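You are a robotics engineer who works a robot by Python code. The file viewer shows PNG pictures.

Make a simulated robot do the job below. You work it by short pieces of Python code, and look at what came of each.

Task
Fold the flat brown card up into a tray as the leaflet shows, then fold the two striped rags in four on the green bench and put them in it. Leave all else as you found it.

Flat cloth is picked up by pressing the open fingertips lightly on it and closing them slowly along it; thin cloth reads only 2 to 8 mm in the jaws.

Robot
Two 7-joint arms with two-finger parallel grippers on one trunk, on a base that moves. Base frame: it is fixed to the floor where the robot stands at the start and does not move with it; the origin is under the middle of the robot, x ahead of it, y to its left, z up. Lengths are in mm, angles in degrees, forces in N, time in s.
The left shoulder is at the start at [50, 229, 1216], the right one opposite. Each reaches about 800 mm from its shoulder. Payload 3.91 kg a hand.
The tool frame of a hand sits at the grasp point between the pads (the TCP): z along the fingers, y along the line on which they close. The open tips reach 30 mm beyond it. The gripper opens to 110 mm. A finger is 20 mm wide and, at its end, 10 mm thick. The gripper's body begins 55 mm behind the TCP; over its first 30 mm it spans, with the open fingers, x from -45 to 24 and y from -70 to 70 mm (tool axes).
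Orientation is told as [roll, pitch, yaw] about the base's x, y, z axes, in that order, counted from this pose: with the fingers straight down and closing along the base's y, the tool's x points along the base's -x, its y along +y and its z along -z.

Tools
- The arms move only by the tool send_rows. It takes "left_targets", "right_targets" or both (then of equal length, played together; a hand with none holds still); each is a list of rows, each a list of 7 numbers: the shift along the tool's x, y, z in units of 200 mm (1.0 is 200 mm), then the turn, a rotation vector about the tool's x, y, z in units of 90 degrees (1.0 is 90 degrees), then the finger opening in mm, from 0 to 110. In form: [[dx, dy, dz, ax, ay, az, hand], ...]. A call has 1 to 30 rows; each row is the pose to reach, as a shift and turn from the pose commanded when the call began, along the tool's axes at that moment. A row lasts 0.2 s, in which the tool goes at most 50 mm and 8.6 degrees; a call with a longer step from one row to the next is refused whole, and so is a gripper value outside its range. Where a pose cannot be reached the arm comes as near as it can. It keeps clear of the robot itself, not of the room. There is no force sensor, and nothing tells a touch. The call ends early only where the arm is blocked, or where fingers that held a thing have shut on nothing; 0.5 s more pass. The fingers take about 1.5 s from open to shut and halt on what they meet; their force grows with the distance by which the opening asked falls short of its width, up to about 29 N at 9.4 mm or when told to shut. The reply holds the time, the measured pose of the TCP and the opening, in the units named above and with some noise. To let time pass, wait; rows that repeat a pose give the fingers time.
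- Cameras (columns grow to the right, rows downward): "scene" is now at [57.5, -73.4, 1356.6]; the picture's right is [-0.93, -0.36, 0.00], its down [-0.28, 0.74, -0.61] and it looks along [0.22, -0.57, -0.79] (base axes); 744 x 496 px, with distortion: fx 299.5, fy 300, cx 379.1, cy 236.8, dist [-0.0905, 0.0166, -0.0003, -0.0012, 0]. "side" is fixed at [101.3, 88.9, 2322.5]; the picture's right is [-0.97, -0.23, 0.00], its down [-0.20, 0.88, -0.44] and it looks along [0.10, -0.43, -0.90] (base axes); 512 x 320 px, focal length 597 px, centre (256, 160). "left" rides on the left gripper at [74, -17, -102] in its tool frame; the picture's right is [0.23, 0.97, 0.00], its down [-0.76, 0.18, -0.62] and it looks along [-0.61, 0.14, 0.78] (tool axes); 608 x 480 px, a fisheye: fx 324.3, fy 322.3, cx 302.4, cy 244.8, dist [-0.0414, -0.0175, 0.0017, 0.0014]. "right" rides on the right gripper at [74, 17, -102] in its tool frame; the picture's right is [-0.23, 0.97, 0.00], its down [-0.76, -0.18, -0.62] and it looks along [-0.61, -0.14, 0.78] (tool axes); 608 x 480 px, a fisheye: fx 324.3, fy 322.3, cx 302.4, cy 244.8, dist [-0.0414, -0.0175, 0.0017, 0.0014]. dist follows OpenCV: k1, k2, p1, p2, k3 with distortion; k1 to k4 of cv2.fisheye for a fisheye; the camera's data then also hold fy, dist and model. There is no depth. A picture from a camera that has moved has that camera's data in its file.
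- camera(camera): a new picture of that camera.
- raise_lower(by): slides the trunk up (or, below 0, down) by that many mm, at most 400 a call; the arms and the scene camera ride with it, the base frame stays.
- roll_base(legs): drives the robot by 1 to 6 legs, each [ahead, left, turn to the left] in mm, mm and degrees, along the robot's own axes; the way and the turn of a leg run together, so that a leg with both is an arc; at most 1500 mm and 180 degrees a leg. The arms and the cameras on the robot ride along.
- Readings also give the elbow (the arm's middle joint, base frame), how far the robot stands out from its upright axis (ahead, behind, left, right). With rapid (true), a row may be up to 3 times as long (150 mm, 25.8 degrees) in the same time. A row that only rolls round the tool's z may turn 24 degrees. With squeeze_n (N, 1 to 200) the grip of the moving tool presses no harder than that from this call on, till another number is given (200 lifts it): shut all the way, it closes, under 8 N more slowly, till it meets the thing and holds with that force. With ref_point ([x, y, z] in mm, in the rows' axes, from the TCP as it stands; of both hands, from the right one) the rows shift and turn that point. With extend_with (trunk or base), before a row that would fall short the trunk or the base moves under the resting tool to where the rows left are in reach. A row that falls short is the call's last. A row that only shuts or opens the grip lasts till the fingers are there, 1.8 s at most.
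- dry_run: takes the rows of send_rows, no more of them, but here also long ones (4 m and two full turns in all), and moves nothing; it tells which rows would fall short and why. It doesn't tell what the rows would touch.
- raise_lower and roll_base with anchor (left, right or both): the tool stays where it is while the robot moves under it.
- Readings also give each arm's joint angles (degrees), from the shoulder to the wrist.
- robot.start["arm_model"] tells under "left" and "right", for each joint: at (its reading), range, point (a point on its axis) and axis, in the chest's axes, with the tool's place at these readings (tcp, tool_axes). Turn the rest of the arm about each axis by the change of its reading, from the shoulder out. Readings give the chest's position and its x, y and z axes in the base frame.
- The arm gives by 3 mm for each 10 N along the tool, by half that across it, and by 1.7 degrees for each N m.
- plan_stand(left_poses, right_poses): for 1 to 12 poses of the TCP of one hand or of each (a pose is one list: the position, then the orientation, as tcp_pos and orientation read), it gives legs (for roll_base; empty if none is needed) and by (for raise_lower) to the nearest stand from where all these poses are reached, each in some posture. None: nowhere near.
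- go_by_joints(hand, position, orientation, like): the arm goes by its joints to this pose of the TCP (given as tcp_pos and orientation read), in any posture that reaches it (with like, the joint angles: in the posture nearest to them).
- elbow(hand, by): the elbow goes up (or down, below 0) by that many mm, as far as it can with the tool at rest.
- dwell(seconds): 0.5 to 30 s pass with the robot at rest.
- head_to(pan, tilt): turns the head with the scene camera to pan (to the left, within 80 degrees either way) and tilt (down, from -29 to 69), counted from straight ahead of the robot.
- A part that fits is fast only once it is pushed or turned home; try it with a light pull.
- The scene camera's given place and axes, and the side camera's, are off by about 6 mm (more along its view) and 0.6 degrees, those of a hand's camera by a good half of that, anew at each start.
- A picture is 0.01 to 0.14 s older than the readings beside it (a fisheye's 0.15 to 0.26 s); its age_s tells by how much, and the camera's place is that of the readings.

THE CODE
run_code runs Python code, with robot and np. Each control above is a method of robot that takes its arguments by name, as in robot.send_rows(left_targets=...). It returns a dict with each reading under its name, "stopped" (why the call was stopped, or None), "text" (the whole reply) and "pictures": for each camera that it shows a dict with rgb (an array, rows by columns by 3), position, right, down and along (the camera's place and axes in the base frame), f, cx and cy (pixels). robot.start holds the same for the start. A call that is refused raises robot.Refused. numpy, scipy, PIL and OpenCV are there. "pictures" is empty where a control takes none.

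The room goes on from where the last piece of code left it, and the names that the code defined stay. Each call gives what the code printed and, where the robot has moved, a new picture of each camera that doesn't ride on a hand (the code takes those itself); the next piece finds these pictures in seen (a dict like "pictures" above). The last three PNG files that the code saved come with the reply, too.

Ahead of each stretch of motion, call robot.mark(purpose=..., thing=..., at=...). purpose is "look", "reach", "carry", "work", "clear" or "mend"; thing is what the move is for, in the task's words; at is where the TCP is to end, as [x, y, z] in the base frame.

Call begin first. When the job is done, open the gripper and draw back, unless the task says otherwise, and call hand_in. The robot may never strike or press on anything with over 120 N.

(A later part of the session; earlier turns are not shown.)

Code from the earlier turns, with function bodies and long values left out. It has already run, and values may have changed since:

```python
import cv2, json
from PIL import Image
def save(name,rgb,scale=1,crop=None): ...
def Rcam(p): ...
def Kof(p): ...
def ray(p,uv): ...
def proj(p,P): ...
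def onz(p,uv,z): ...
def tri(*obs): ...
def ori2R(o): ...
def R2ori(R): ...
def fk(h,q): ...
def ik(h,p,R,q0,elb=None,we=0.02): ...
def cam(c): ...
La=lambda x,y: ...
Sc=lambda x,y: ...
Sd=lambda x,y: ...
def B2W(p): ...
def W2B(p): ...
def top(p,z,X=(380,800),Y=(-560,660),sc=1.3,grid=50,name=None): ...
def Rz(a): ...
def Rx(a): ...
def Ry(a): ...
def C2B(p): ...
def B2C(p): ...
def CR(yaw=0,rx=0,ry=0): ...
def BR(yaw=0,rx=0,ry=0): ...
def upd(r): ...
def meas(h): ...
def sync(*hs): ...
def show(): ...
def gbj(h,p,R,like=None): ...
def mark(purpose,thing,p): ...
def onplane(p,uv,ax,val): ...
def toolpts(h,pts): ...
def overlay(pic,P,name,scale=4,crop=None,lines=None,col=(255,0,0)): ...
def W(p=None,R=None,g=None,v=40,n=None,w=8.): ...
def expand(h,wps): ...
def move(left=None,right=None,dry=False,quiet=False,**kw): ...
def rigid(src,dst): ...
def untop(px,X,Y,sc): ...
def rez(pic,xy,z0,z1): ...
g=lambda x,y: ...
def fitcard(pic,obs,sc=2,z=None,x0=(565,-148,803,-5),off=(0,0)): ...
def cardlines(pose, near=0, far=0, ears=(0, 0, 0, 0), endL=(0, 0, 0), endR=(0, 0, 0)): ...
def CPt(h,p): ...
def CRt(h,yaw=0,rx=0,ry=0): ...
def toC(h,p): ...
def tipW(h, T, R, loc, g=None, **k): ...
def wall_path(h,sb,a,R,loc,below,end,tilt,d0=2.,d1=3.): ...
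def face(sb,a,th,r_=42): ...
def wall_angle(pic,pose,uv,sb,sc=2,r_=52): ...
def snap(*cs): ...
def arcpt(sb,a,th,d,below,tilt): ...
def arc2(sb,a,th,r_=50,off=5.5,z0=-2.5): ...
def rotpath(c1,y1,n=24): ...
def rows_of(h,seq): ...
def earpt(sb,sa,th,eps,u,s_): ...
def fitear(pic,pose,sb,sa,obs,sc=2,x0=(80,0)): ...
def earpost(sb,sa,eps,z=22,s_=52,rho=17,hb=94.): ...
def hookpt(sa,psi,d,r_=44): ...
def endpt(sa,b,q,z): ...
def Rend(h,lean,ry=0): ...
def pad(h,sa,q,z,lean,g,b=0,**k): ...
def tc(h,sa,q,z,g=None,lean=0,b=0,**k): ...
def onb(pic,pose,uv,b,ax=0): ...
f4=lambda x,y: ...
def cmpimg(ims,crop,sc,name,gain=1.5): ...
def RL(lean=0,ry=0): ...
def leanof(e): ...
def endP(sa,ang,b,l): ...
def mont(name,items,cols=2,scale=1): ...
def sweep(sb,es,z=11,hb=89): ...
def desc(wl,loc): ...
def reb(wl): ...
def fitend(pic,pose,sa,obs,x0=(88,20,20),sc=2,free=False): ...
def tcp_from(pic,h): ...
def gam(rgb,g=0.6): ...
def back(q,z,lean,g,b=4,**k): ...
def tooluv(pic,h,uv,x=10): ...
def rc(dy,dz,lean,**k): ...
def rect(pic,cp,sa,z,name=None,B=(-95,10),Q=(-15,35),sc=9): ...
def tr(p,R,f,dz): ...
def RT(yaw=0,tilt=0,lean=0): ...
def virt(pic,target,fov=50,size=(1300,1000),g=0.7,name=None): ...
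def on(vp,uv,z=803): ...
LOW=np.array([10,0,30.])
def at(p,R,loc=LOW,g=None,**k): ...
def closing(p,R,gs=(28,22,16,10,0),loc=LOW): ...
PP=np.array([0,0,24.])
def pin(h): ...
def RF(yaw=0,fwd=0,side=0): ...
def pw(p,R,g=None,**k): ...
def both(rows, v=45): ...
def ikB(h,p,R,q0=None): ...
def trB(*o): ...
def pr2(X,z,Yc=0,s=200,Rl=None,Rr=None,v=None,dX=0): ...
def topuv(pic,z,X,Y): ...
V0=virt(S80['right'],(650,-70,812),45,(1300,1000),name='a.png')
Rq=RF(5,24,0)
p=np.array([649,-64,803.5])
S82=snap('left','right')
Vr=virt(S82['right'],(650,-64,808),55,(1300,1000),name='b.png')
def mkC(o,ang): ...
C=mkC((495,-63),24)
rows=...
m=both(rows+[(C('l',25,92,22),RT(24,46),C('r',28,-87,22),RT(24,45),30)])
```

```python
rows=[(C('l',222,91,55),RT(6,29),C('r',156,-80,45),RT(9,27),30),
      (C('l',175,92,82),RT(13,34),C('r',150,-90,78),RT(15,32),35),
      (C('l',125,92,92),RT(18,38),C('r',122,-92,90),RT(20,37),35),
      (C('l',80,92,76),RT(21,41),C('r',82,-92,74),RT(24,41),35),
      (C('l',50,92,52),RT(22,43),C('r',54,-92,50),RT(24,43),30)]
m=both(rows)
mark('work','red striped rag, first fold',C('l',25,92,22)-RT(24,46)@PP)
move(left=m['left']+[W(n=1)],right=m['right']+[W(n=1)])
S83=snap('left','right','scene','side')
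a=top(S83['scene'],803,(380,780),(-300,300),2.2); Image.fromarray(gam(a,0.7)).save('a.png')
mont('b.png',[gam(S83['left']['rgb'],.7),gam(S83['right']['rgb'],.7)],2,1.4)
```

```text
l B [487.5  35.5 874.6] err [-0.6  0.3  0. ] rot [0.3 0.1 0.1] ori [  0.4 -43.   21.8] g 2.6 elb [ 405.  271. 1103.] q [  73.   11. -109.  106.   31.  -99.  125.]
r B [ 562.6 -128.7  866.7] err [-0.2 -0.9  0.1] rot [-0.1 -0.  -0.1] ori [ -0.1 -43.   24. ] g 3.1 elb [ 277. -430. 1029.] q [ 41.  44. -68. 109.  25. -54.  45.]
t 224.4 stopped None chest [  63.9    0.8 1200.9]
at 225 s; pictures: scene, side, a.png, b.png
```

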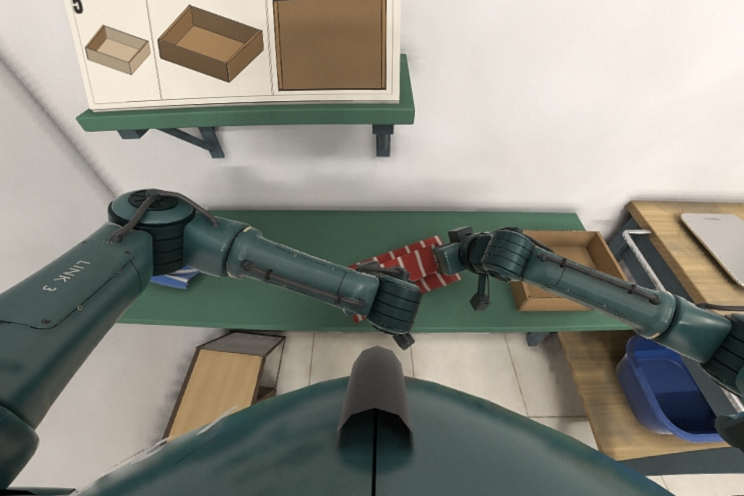

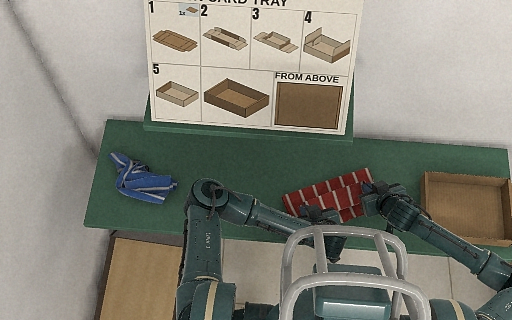

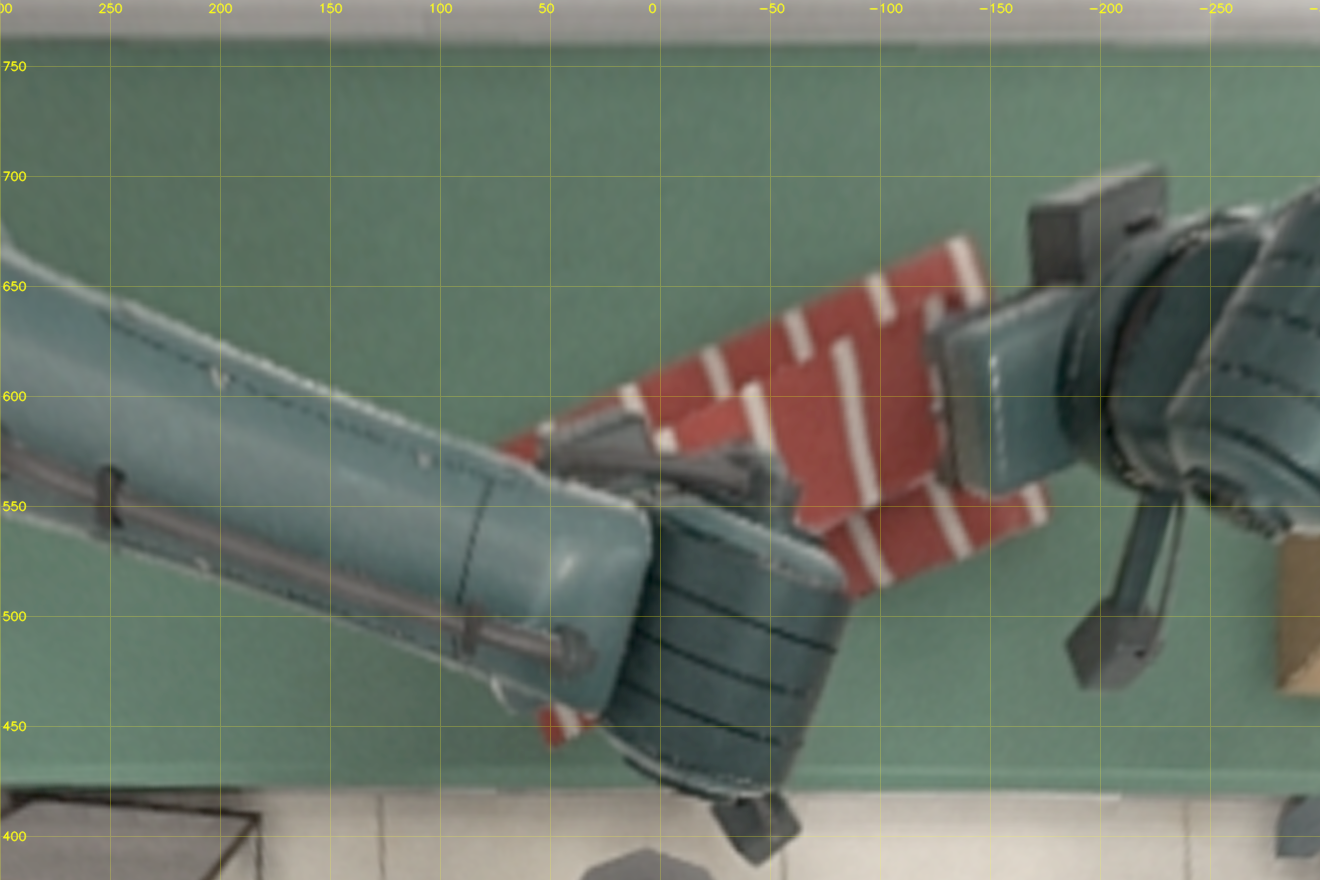

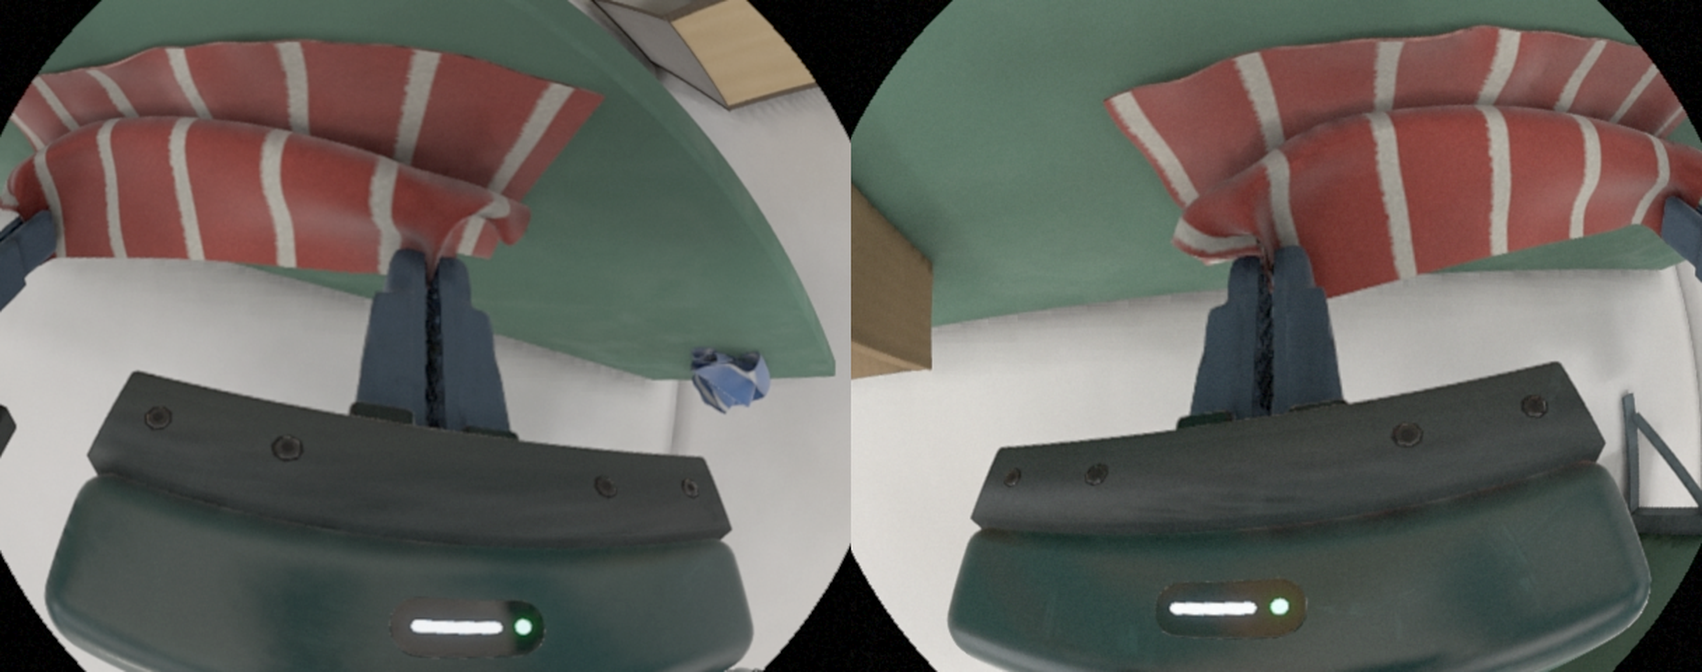

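```python
def topC(pic,z,o,ang,U=(-40,300),V=(-170,170),sc=3,name=None,g=0.7):
    u=np.array([np.cos(np.radians(ang)),np.sin(np.radians(ang))]); v=np.array([-u[1],u[0]])
    us=np.arange(U[1],U[0],-1/sc); vs=np.arange(V[1],V[0],-1/sc); VV,UU=np.meshgrid(vs,us)
    P=np.array(o)+UU.reshape(-1,1)*u+VV.reshape(-1,1)*v
    uv=proj(pic,B2W(np.c_[P,np.full(len(P),z)])).astype(np.float32).reshape(*UU.shape,2)
    im=cv2.remap(gam(pic['rgb'],g),uv[...,0],uv[...,1],cv2.INTER_CUBIC); ov=im.copy()
    for x in range(int(np.ceil(U[0]/25)*25),int(U[1])+1,25):
        r_=int(round((U[1]-x)*sc)); cv2.line(ov,(0,r_),(im.shape[1],r_),(255,255,0),1); cv2.putText(im,str(x),(2,r_+4),0,.4,(255,255,0),1,cv2.LINE_AA)
    for y in range(int(np.ceil(V[0]/25)*25),int(V[1])+1,25):
        c_=int(round((V[1]-y)*sc)); cv2.line(ov,(c_,0),(c_,im.shape[0]),(255,255,0),1); cv2.putText(im,str(y),(c_-12,12),0,.4,(255,255,0),1,cv2.LINE_AA)
    im=cv2.addWeighted(im,.8,ov,.2,0)
    if name: Image.fromarray(im).save(name)
    return im
mont('a.png',[topC(S83[c],z,(495,-63),24,(-40,180),(-160,160),2.6) for c,z in(('scene',803),('side',803),('left',802),('right',795))],2)
Vl=virt(S83['left'],C('l',50,60,25),70,(1200,800),name='b.png'); Vr=virt(S83['right'],C('r',50,-60,25),70,(1200,800),name='c.png')
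```

```text
at 225 s; pictures: a.png, b.png, c.png
```

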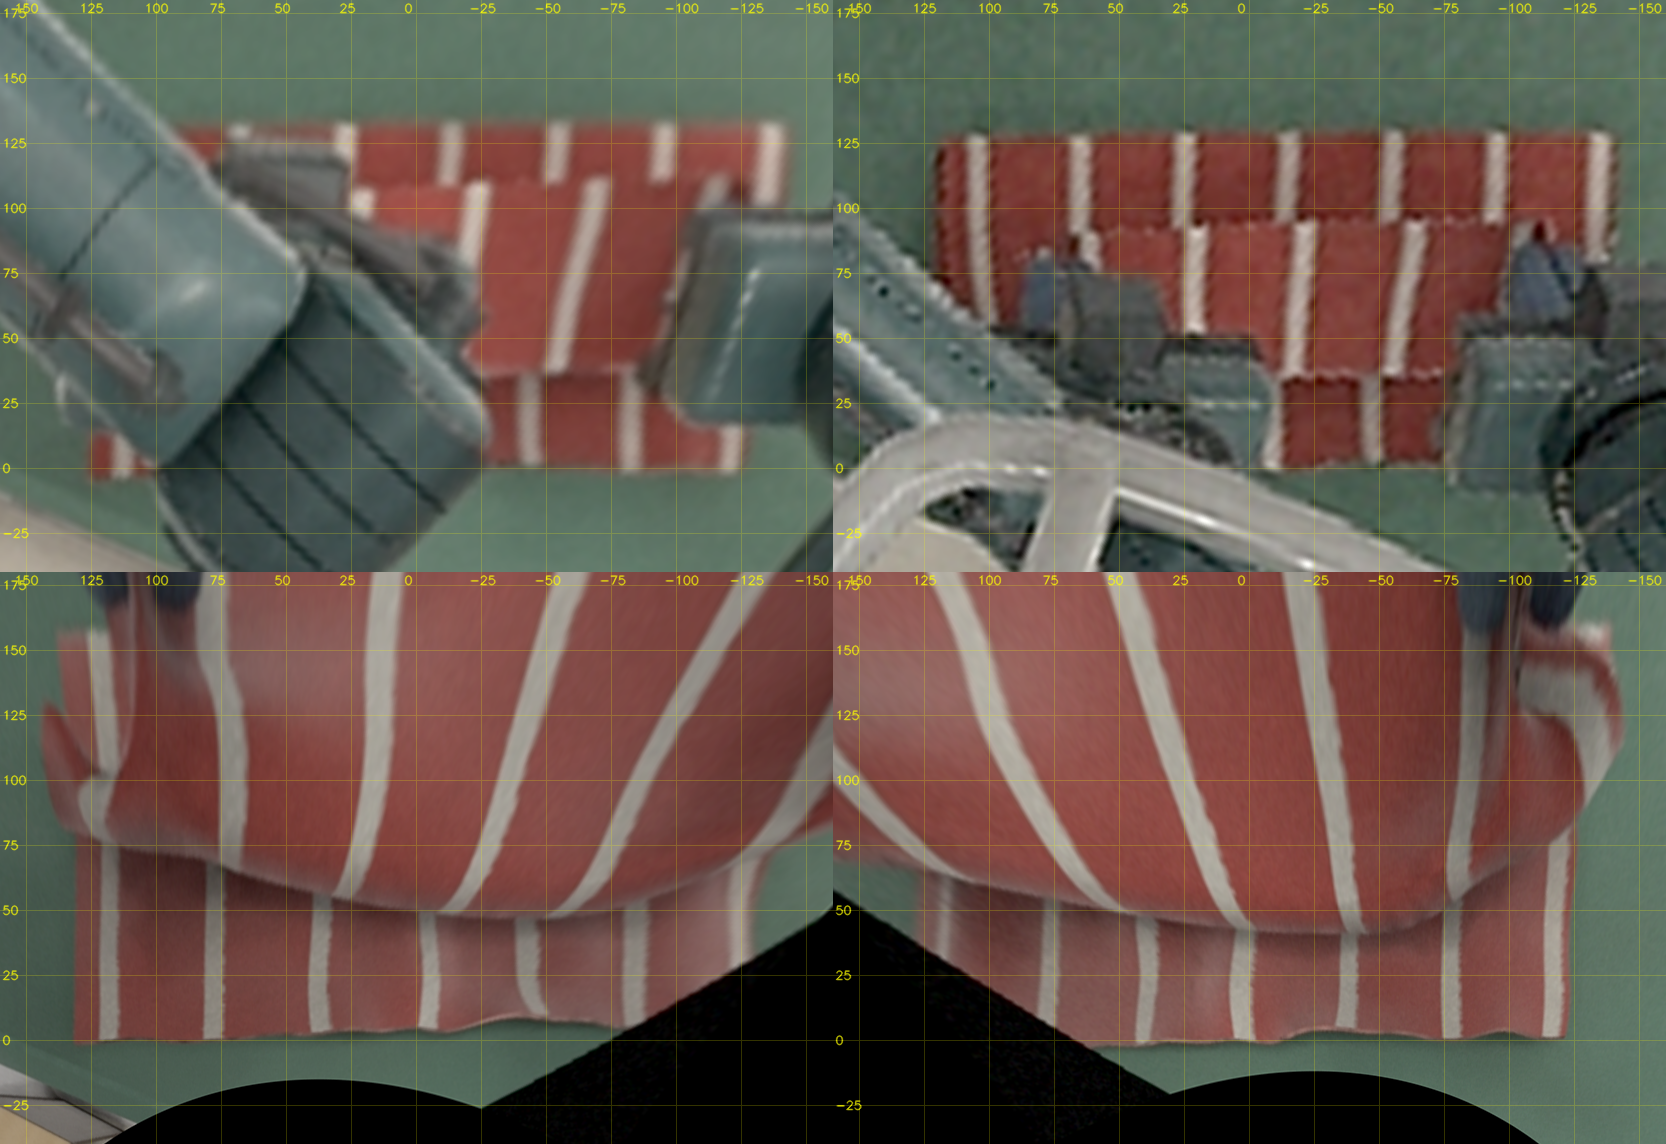

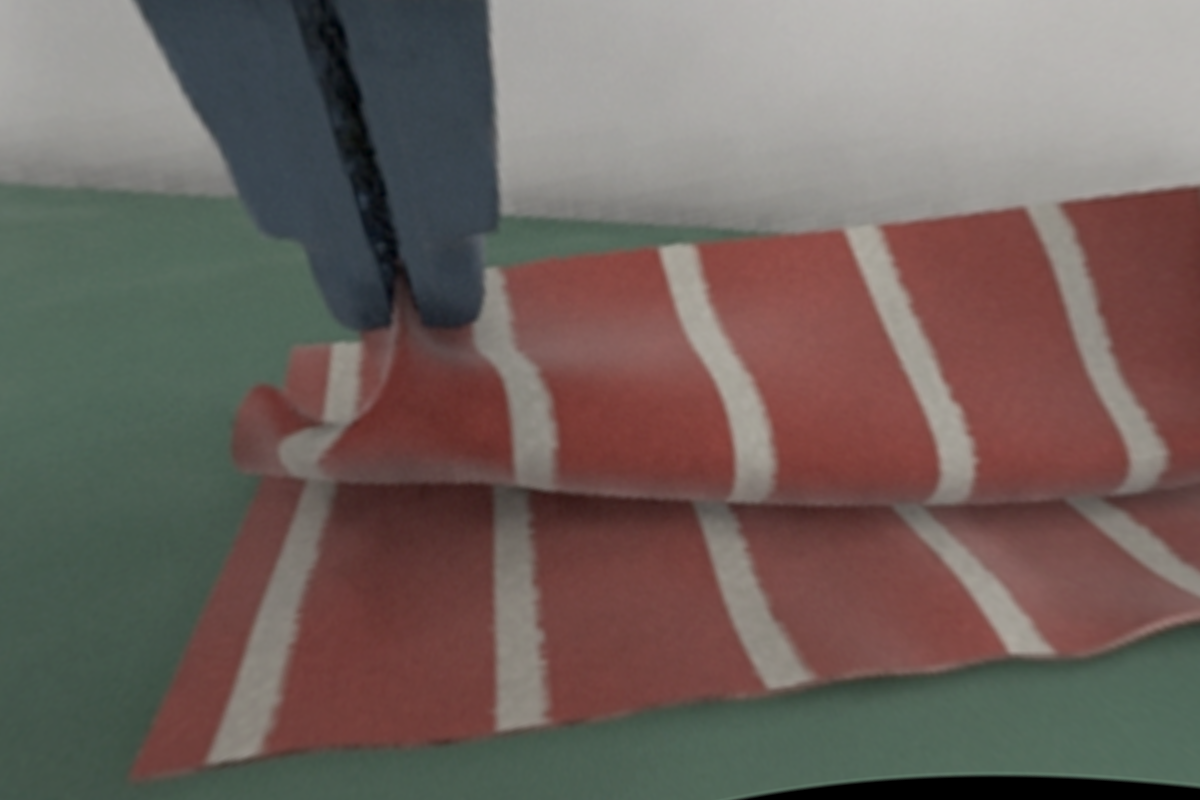

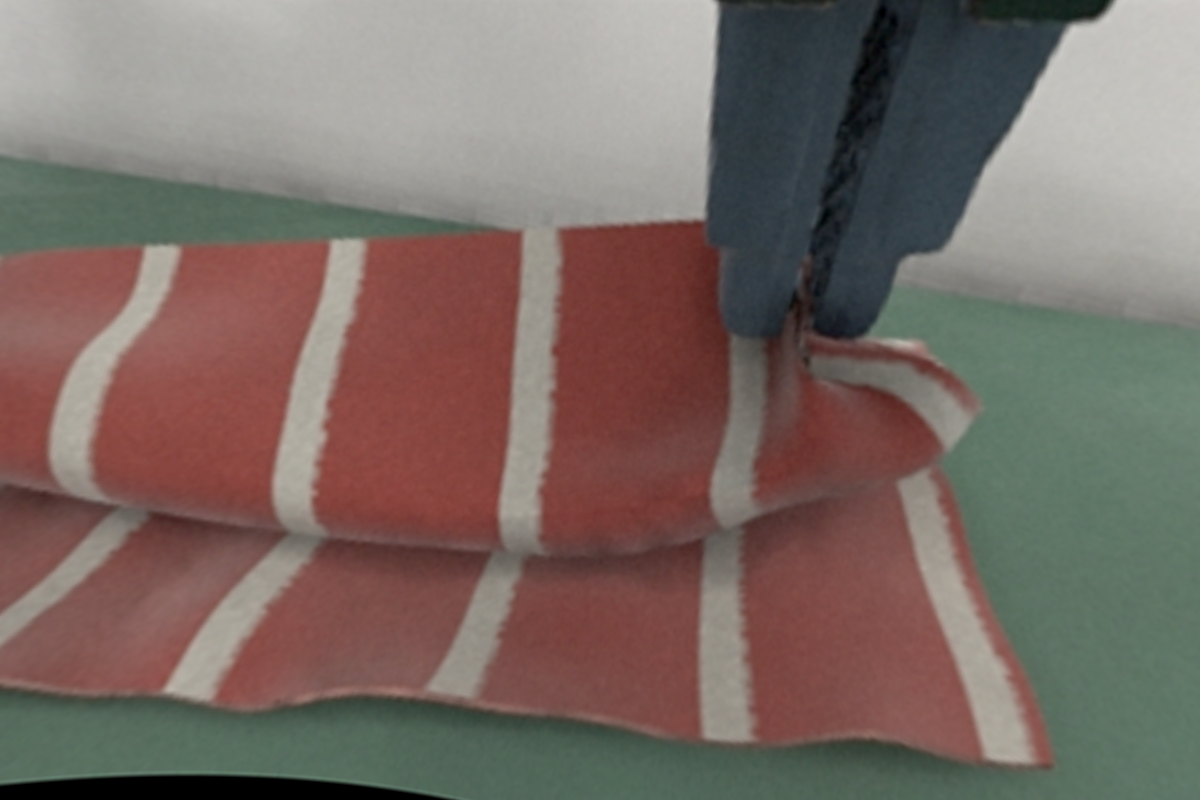

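```python
import time
def sim(path,Lg=16,L=275,ex=25,ds=6.25,mu=0.6,x0=None,rel=1.2,damp=6.):
    # path: list of (t,u_exit,h_exit,angle of held piece); returns shapes at each key and after release
    N=int(round(L/ds)); ds=L/N; g=9810.; B=g*Lg**3; dt=2.5e-4; ks=(0.35/dt)**2*4
    x=np.c_[np.arange(N+1)*ds,np.zeros(N+1)] if x0 is None else x0.copy(); v=np.zeros_like(x)
    ie=N-int(round(ex/ds)); hold=np.arange(ie,ie+3); P=np.array(path,float); out=[]; keys=list(P[1:,0]); T=P[-1,0]
    for k in range(int((T+rel)/dt)):
        t=k*dt; e=np.diff(x,axis=0); l=np.hypot(e[:,0],e[:,1]); tt=e/l[:,None]
        f=np.zeros_like(x); s=(ks*(l-ds)+300*np.sum(np.diff(v,axis=0)*tt,1))[:,None]*tt; f[:-1]+=s; f[1:]-=s
        th=np.arctan2(tt[:-1,0]*tt[1:,1]-tt[:-1,1]*tt[1:,0],np.sum(tt[:-1]*tt[1:],1)); M=B*th/ds**2
        n=np.c_[-tt[:,1],tt[:,0]]/l[:,None]; a=M[:,None]*n[:-1]; b=M[:,None]*n[1:]
        f[:-2]-=a; f[1:-1]+=a+b; f[2:]-=b
        f[:,1]-=g; v+=dt*(f-damp*v)
        c=x[:,1]+dt*v[:,1]<0; dv=-(x[c,1]/dt+v[c,1]); v[c,1]+=dv; v[c,0]-=np.sign(v[c,0])*np.minimum(abs(v[c,0]),mu*dv)
        if t<T:
            u_,h_,a_=[np.interp(t,P[:,0],P[:,i]) for i in(1,2,3)]; d=np.array([np.cos(np.radians(a_)),np.sin(np.radians(a_))])
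            v[hold]=(np.array([u_,h_])+np.arange(3)[:,None]*ds*d-x[hold])/dt
        x+=dt*v
        if keys and t>=keys[0]-2*dt: out.append(x.copy()); keys.pop(0)
    out.append(x.copy()); return out
def draw(sets,name):
    im=np.full((260*len(sets),1000,3),255,np.uint8)
    for j,S in enumerate(sets):
        for u_ in range(-25,275,25): cv2.line(im,(150+3*u_,260*j),(150+3*u_,260*j+250),(225,225,225),1)
        for i,x in enumerate(S): cv2.polylines(im,[np.c_[150+3*x[:,0],260*j+250-2.0*x[:,1]*1.5].astype(np.int32)],False,[(0,0,255),(0,150,0),(255,0,0),(0,0,0),(200,0,200),(0,180,180)][i%6],1,cv2.LINE_AA)
    Image.fromarray(im).save(name)
base=[(0,250,0,0),(0.5,215,45,3),(0.9,168,70,8),(1.3,120,80,12),(1.7,78,64,16),(2.0,49,40,18),(2.5,49,40,18)]
t0=time.time(); R_={}
for Lg in(12,16,20):
    R_[Lg]=sim(base,Lg); x=R_[Lg][-2]; print(Lg,'fold',x[:,0][:30].max().round(),'apex',x[25:][np.argmin(x[25:,0])].round(),'end after',R_[Lg][-1][-1].round(),time.time()-t0)
draw([R_[k][-2:] for k in R_],'a.png')
```

```text
12 fold 130.0 apex [47. 34.] end after [72.  0.] 1.759793758392334
16 fold 125.0 apex [44. 29.] end after [-11.   0.] 3.4990901947021484
20 fold 119.0 apex [41. 24.] end after [-18.   0.] 5.035946846008301
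at 225 s; pictures: a.png
```

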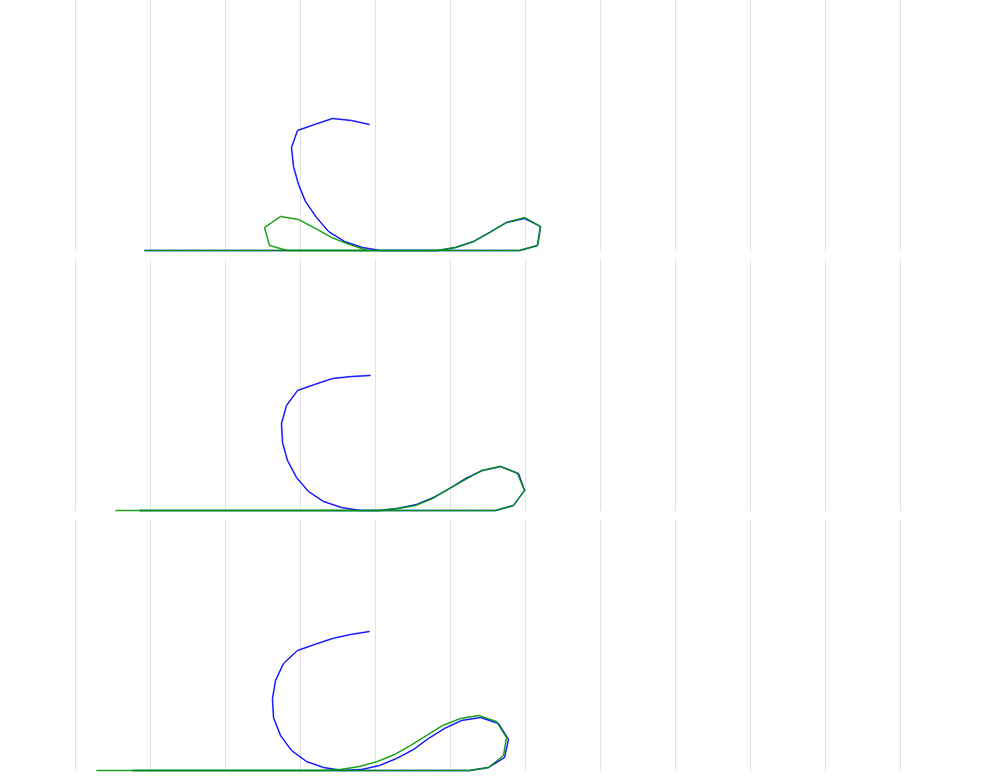

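```python
def uvh(P,o=(495,-63),ang=24,z0=799):
    u=np.array([np.cos(np.radians(ang)),np.sin(np.radians(ang))]); d=np.array(P[:2])-o
    return np.array([d@u,d@[-u[1],u[0]],P[2]-z0]).round(1)
for nm,a,b in(('s3',(678,246),(160,246)),('s4',(863,228),(348,240)),('s5',(1045,205),(540,228)),('b3',(790,686),(-5,680)),('b4',(1030,655),(190,696)),('s4lo',(953,503),(298,533)),('s5lo',(1135,492),(522,553)),('s3lo',(752,500),(88,498))):
    P,r=trB((Vl,a),(Vr,b)); print(nm,uvh(P),r)
def onv(vp,uv,v0):
    a=uvh(on(vp,uv,800)); o=uvh(W2B(vp['position'])); t=(v0-o[1])/(a[1]-o[1]); return (o+t*(a-o)).round(0)
print('cam',uvh(W2B(Vl['position'])),uvh(W2B(Vr['position'])))
print([onv(Vl,p,-7)[[0,2]] for p in((863,228),(890,300),(915,360),(945,420),(956,470),(953,503))])
print([onv(Vr,p,-7)[[0,2]] for p in((348,240),(335,310),(310,380),(297,450),(294,510),(298,533))])
```

```text
s3 [76.2 39.9 47.1] [4.8, 4.8]
s4 [77.4 -0.2 49.2] [4.7, 4.7]
s5 [ 76.1 -39.9  53.1] [4.8, 4.8]
b3 [ 5.  34.9 -3.8] [3.5, 3.5]
b4 [-0.6 -1.8  2.7] [3.8, 3.8]
s4lo [31.4 -4.4  9.6] [4.4, 4.4]
s5lo [ 32.9 -43.2   7.7] [4.5, 4.5]
s3lo [32.7 34.3 13. ] [4.2, 4.2]
cam [-91.4  79.3 100.2] [-87.8 -69.8  90.5]
[array([93., 50.]), array([75., 39.]), array([61., 31.]), array([46., 24.]), array([39., 17.]), array([38., 10.])]
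[array([60., 49.]), array([51., 39.]), array([37., 31.]), array([29., 23.]), array([24., 14.]), array([24.,  9.])]
at 225 s; pictures: none, as the robot has not moved
```

```python
base=[(0,262,0,0),(0.5,212,43,3),(0.9,165,70,8),(1.3,115,80,12),(1.7,72,62,16),(2.0,45,36,25),(2.4,45,36,25)]
sets=[]
for Lg,top_,end in((13,(120,105),(70,12)),(13,(140,108),(70,12)),(13,(140,108),(55,12)),(16,(140,108),(60,12))):
    p=base+[(3.2,top_[0],top_[1],25),(3.5,top_[0],top_[1],25),(4.0,100,70,22),(4.6,end[0],end[1],18),(4.9,end[0],end[1],18)]
    S=sim(p,Lg,L=298,ex=37); k=[5,7,10,11]; sets.append([S[i] for i in k])
    print(Lg,top_,end,[ (S[i][:32,0].max().round(),S[i][28:,0].min().round()) for i in k],S[-1][-1].round())
draw(sets,'a.png')
```

```text
13 (120, 105) (70, 12) [(np.float64(132.0), np.float64(43.0)), (np.float64(147.0), np.float64(118.0)), (np.float64(147.0), np.float64(60.0)), (np.float64(147.0), np.float64(58.0))] [99.  0.]
13 (140, 108) (70, 12) [(np.float64(132.0), np.float64(43.0)), (np.float64(152.0), np.float64(138.0)), (np.float64(147.0), np.float64(60.0)), (np.float64(147.0), np.float64(59.0))] [99.  0.]
13 (140, 108) (55, 12) [(np.float64(132.0), np.float64(43.0)), (np.float64(152.0), np.float64(138.0)), (np.float64(144.0), np.float64(51.0)), (np.float64(144.0), np.float64(49.0))] [84.  0.]
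16 (140, 108) (60, 12) [(np.float64(129.0), np.float64(41.0)), (np.float64(153.0), np.float64(138.0)), (np.float64(142.0), np.float64(54.0)), (np.float64(142.0), np.float64(53.0))] [91.  0.]
at 225 s; pictures: a.png
```

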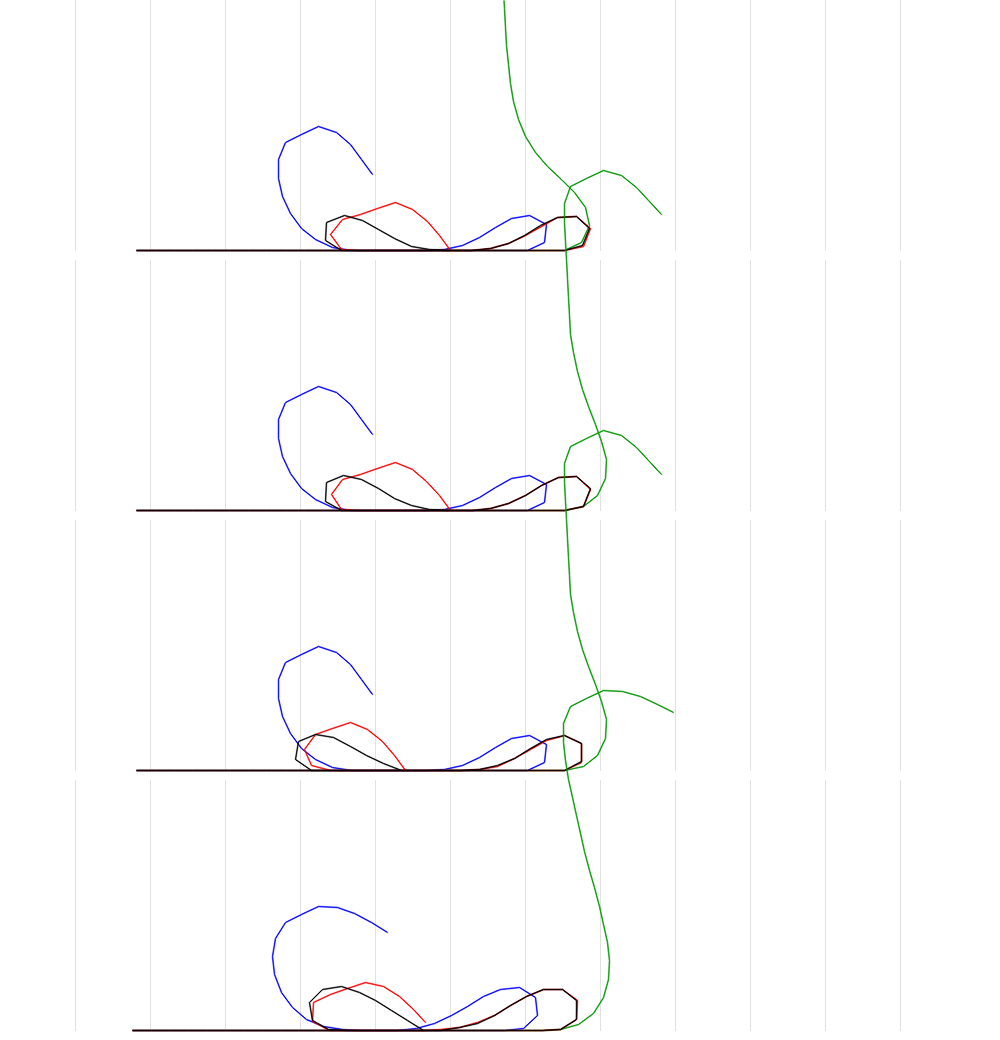

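```python
def sweep(x0,fp,tilt,Lg=13,L=298,mu=0.6,muf=1.0,damp=6.,after=0.6):
    x=x0.copy(); N=len(x)-1; ds=L/N; g=9810.; B=g*Lg**3; dt=2.5e-4; ks=(0.35/dt)**2*4; v=np.zeros_like(x); P=np.array(fp,float); T=P[-1,0]; out=[]
    t_=np.radians(tilt); ez=np.array([np.sin(t_),-np.cos(t_)]); ex=np.array([-np.cos(t_),-np.sin(t_)])
    for k in range(int((T+after)/dt)):
        t=k*dt; e=np.diff(x,axis=0); l=np.hypot(e[:,0],e[:,1]); tt=e/l[:,None]
        f=np.zeros_like(x); s=(ks*(l-ds)+300*np.sum(np.diff(v,axis=0)*tt,1))[:,None]*tt; f[:-1]+=s; f[1:]-=s
        th=np.arctan2(tt[:-1,0]*tt[1:,1]-tt[:-1,1]*tt[1:,0],np.sum(tt[:-1]*tt[1:],1)); M=B*th/ds**2
        n=np.c_[-tt[:,1],tt[:,0]]/l[:,None]; a=M[:,None]*n[:-1]; b=M[:,None]*n[1:]
        f[:-2]-=a; f[1:-1]+=a+b; f[2:]-=b; f[:,1]-=g
        c0=np.array([np.interp(t,P[:,0],P[:,i]) for i in(1,2)]); c1=np.array([np.interp(t+dt,P[:,0],P[:,i]) for i in(1,2)]); vf=(c1-c0)/dt
        d=x-c0; lx=d@ex; lz=d@ez; q=np.c_[np.clip(lx,-17,-3),np.minimum(lz,-3)]; dd=np.c_[lx,lz]-q; r=np.hypot(*dd.T)+1e-9; hit=r<4
        for i in np.where(hit)[0]:
            nn=(dd[i,0]*ex+dd[i,1]*ez)/r[i]; vr=v[i]-vf; fn=max(4e5*(4-r[i])-200*(vr@nn),0); vt=vr-(vr@nn)*nn; sp=np.hypot(*vt)+1e-9
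            f[i]+=fn*nn-vt/sp*min(muf*fn,sp/dt*.5)
        v+=dt*(f-damp*v)
        c=x[:,1]+dt*v[:,1]<0; dv=-(x[c,1]/dt+v[c,1]); v[c,1]+=dv; v[c,0]-=np.sign(v[c,0])*np.minimum(abs(v[c,0]),mu*dv); x+=dt*v
        if k%1600==1599: out.append(x.copy())
    out.append(x.copy()); return out
sets=[]
for Lg in(11,14):
    p=base[:2]+[(1.0,130,105,25),(1.5,100,70,22),(2.1,66,8,15),(2.4,66,8,15)]
    x0=sim(p,Lg,L=298,ex=37,rel=0)[-2]
    for tilt,hf in((40,5),(25,5),(40,9)):
        S=sweep(x0,[(0,72,10),(0.3,72,hf),(1.5,-5,hf),(1.8,-25,30)],tilt,Lg); sets.append([x0]+S)
        print(Lg,tilt,hf,x0[:32,0].max().round(),S[-1][:32,0].max().round(),S[-1][-1].round(),S[-1][0].round())
draw(sets,'a.png')
```

```text
11 40 5 147.0 147.0 [82.  0.] [-4.  0.]
11 25 5 147.0 147.0 [67.  0.] [-4.  0.]
11 40 9 147.0 147.0 [100.   0.] [-4.  0.]
14 40 5 146.0 146.0 [7. 0.] [-5.  0.]
14 25 5 146.0 146.0 [7. 0.] [-5.  0.]
14 40 9 146.0 146.0 [72.  0.] [-5.  0.]
at 225 s; pictures: a.png
```

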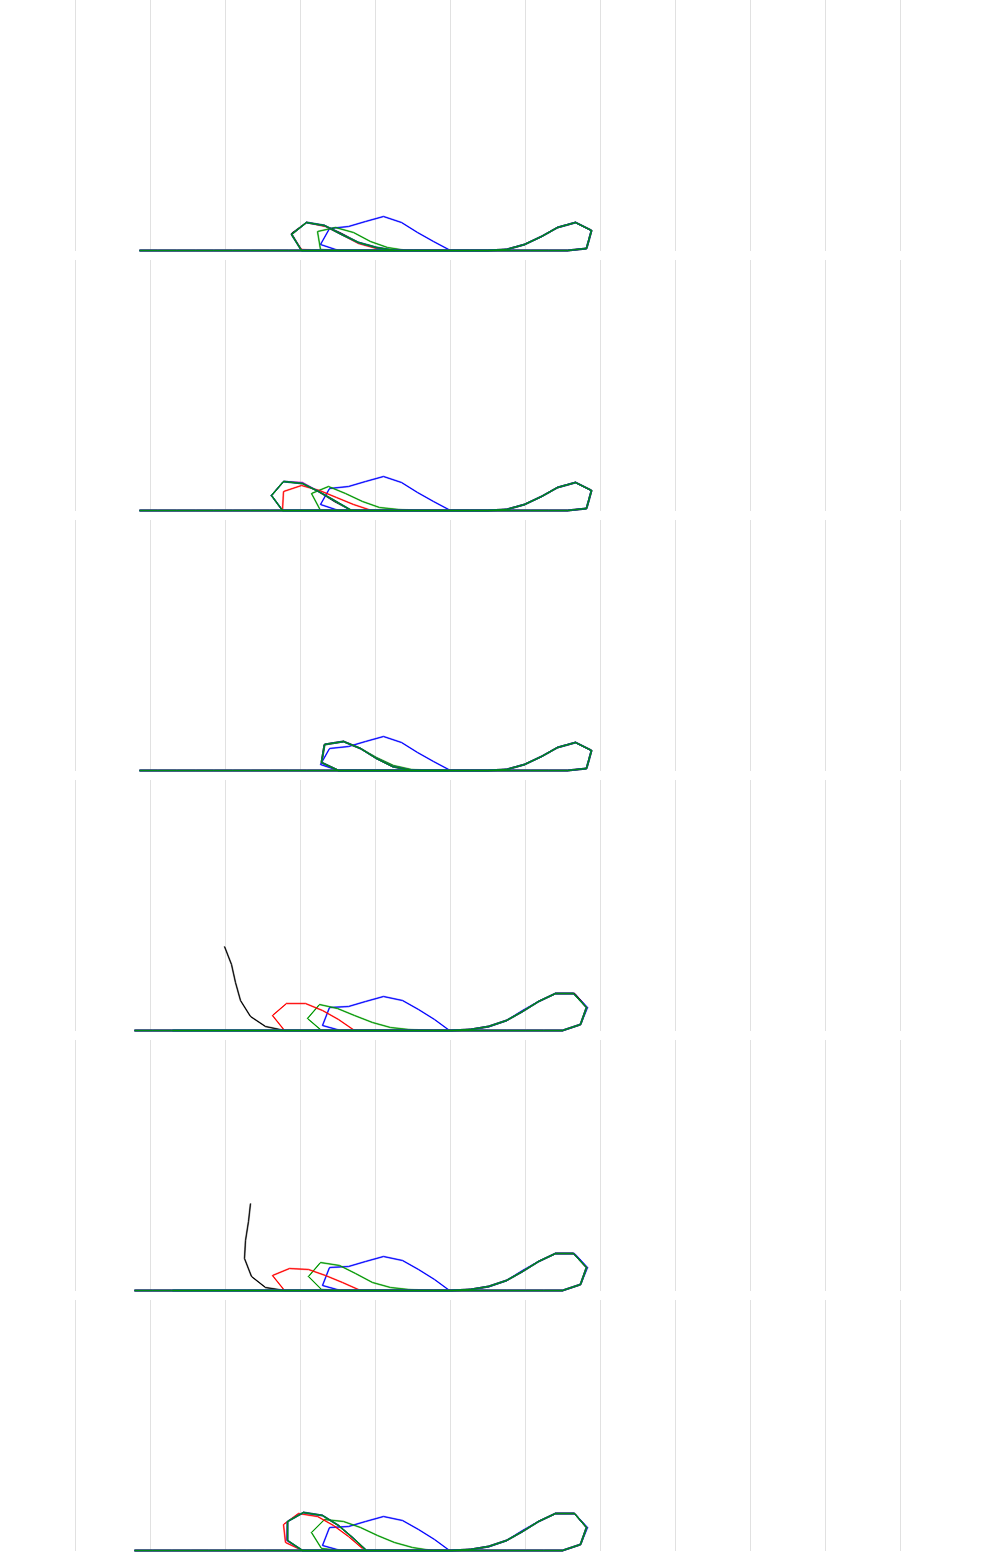

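```python
rows=[(C('l',80,92,90),RT(22,43),C('r',84,-92,88),RT(24,43),35),(C('l',132,92,122),RT(20,43),C('r',135,-92,118),RT(23,43),35)]
m=both(rows)
mark('mend','red striped rag, fold line set to the middle',rows[-1][0]-rows[-1][1]@PP)
move(left=m['left']+[W(n=2)],right=m['right']+[W(n=2)])
S84=snap('left','right','scene','side')
mont('a.png',[topC(S84[c],z,(495,-63),24,(-40,240),(-160,160),2.4) for c,z in(('scene',803),('side',803),('left',802),('right',795))],2)
Vl=virt(S84['left'],C('l',120,50,45),90,(1200,900),name='b.png'); Vr=virt(S84['right'],C('r',120,-50,45),90,(1200,900),name='c.png')
```

```text
l B [562.2  69.2 944.6] err [-0.6  0.1  0. ] rot [ 0.1 -0.2  0. ] ori [  0.  -43.2  20. ] g 2.6 elb [ 409.  314. 1160.] q [  83.   19. -104.  105.   38.  -91.  112.]
r B [636.5 -95.  934.7] err [-0.2 -0.5  0.1] rot [-0.1  0.2  0.2] ori [  0.  -42.8  23.2] g 3.1 elb [ 337. -385. 1050.] q [ 54.  34. -65.  98.  36. -61.  38.]
t 226.0 stopped None chest [  63.6    0.4 1200.6]
at 226 s; pictures: scene, side, a.png, b.png, c.png
```

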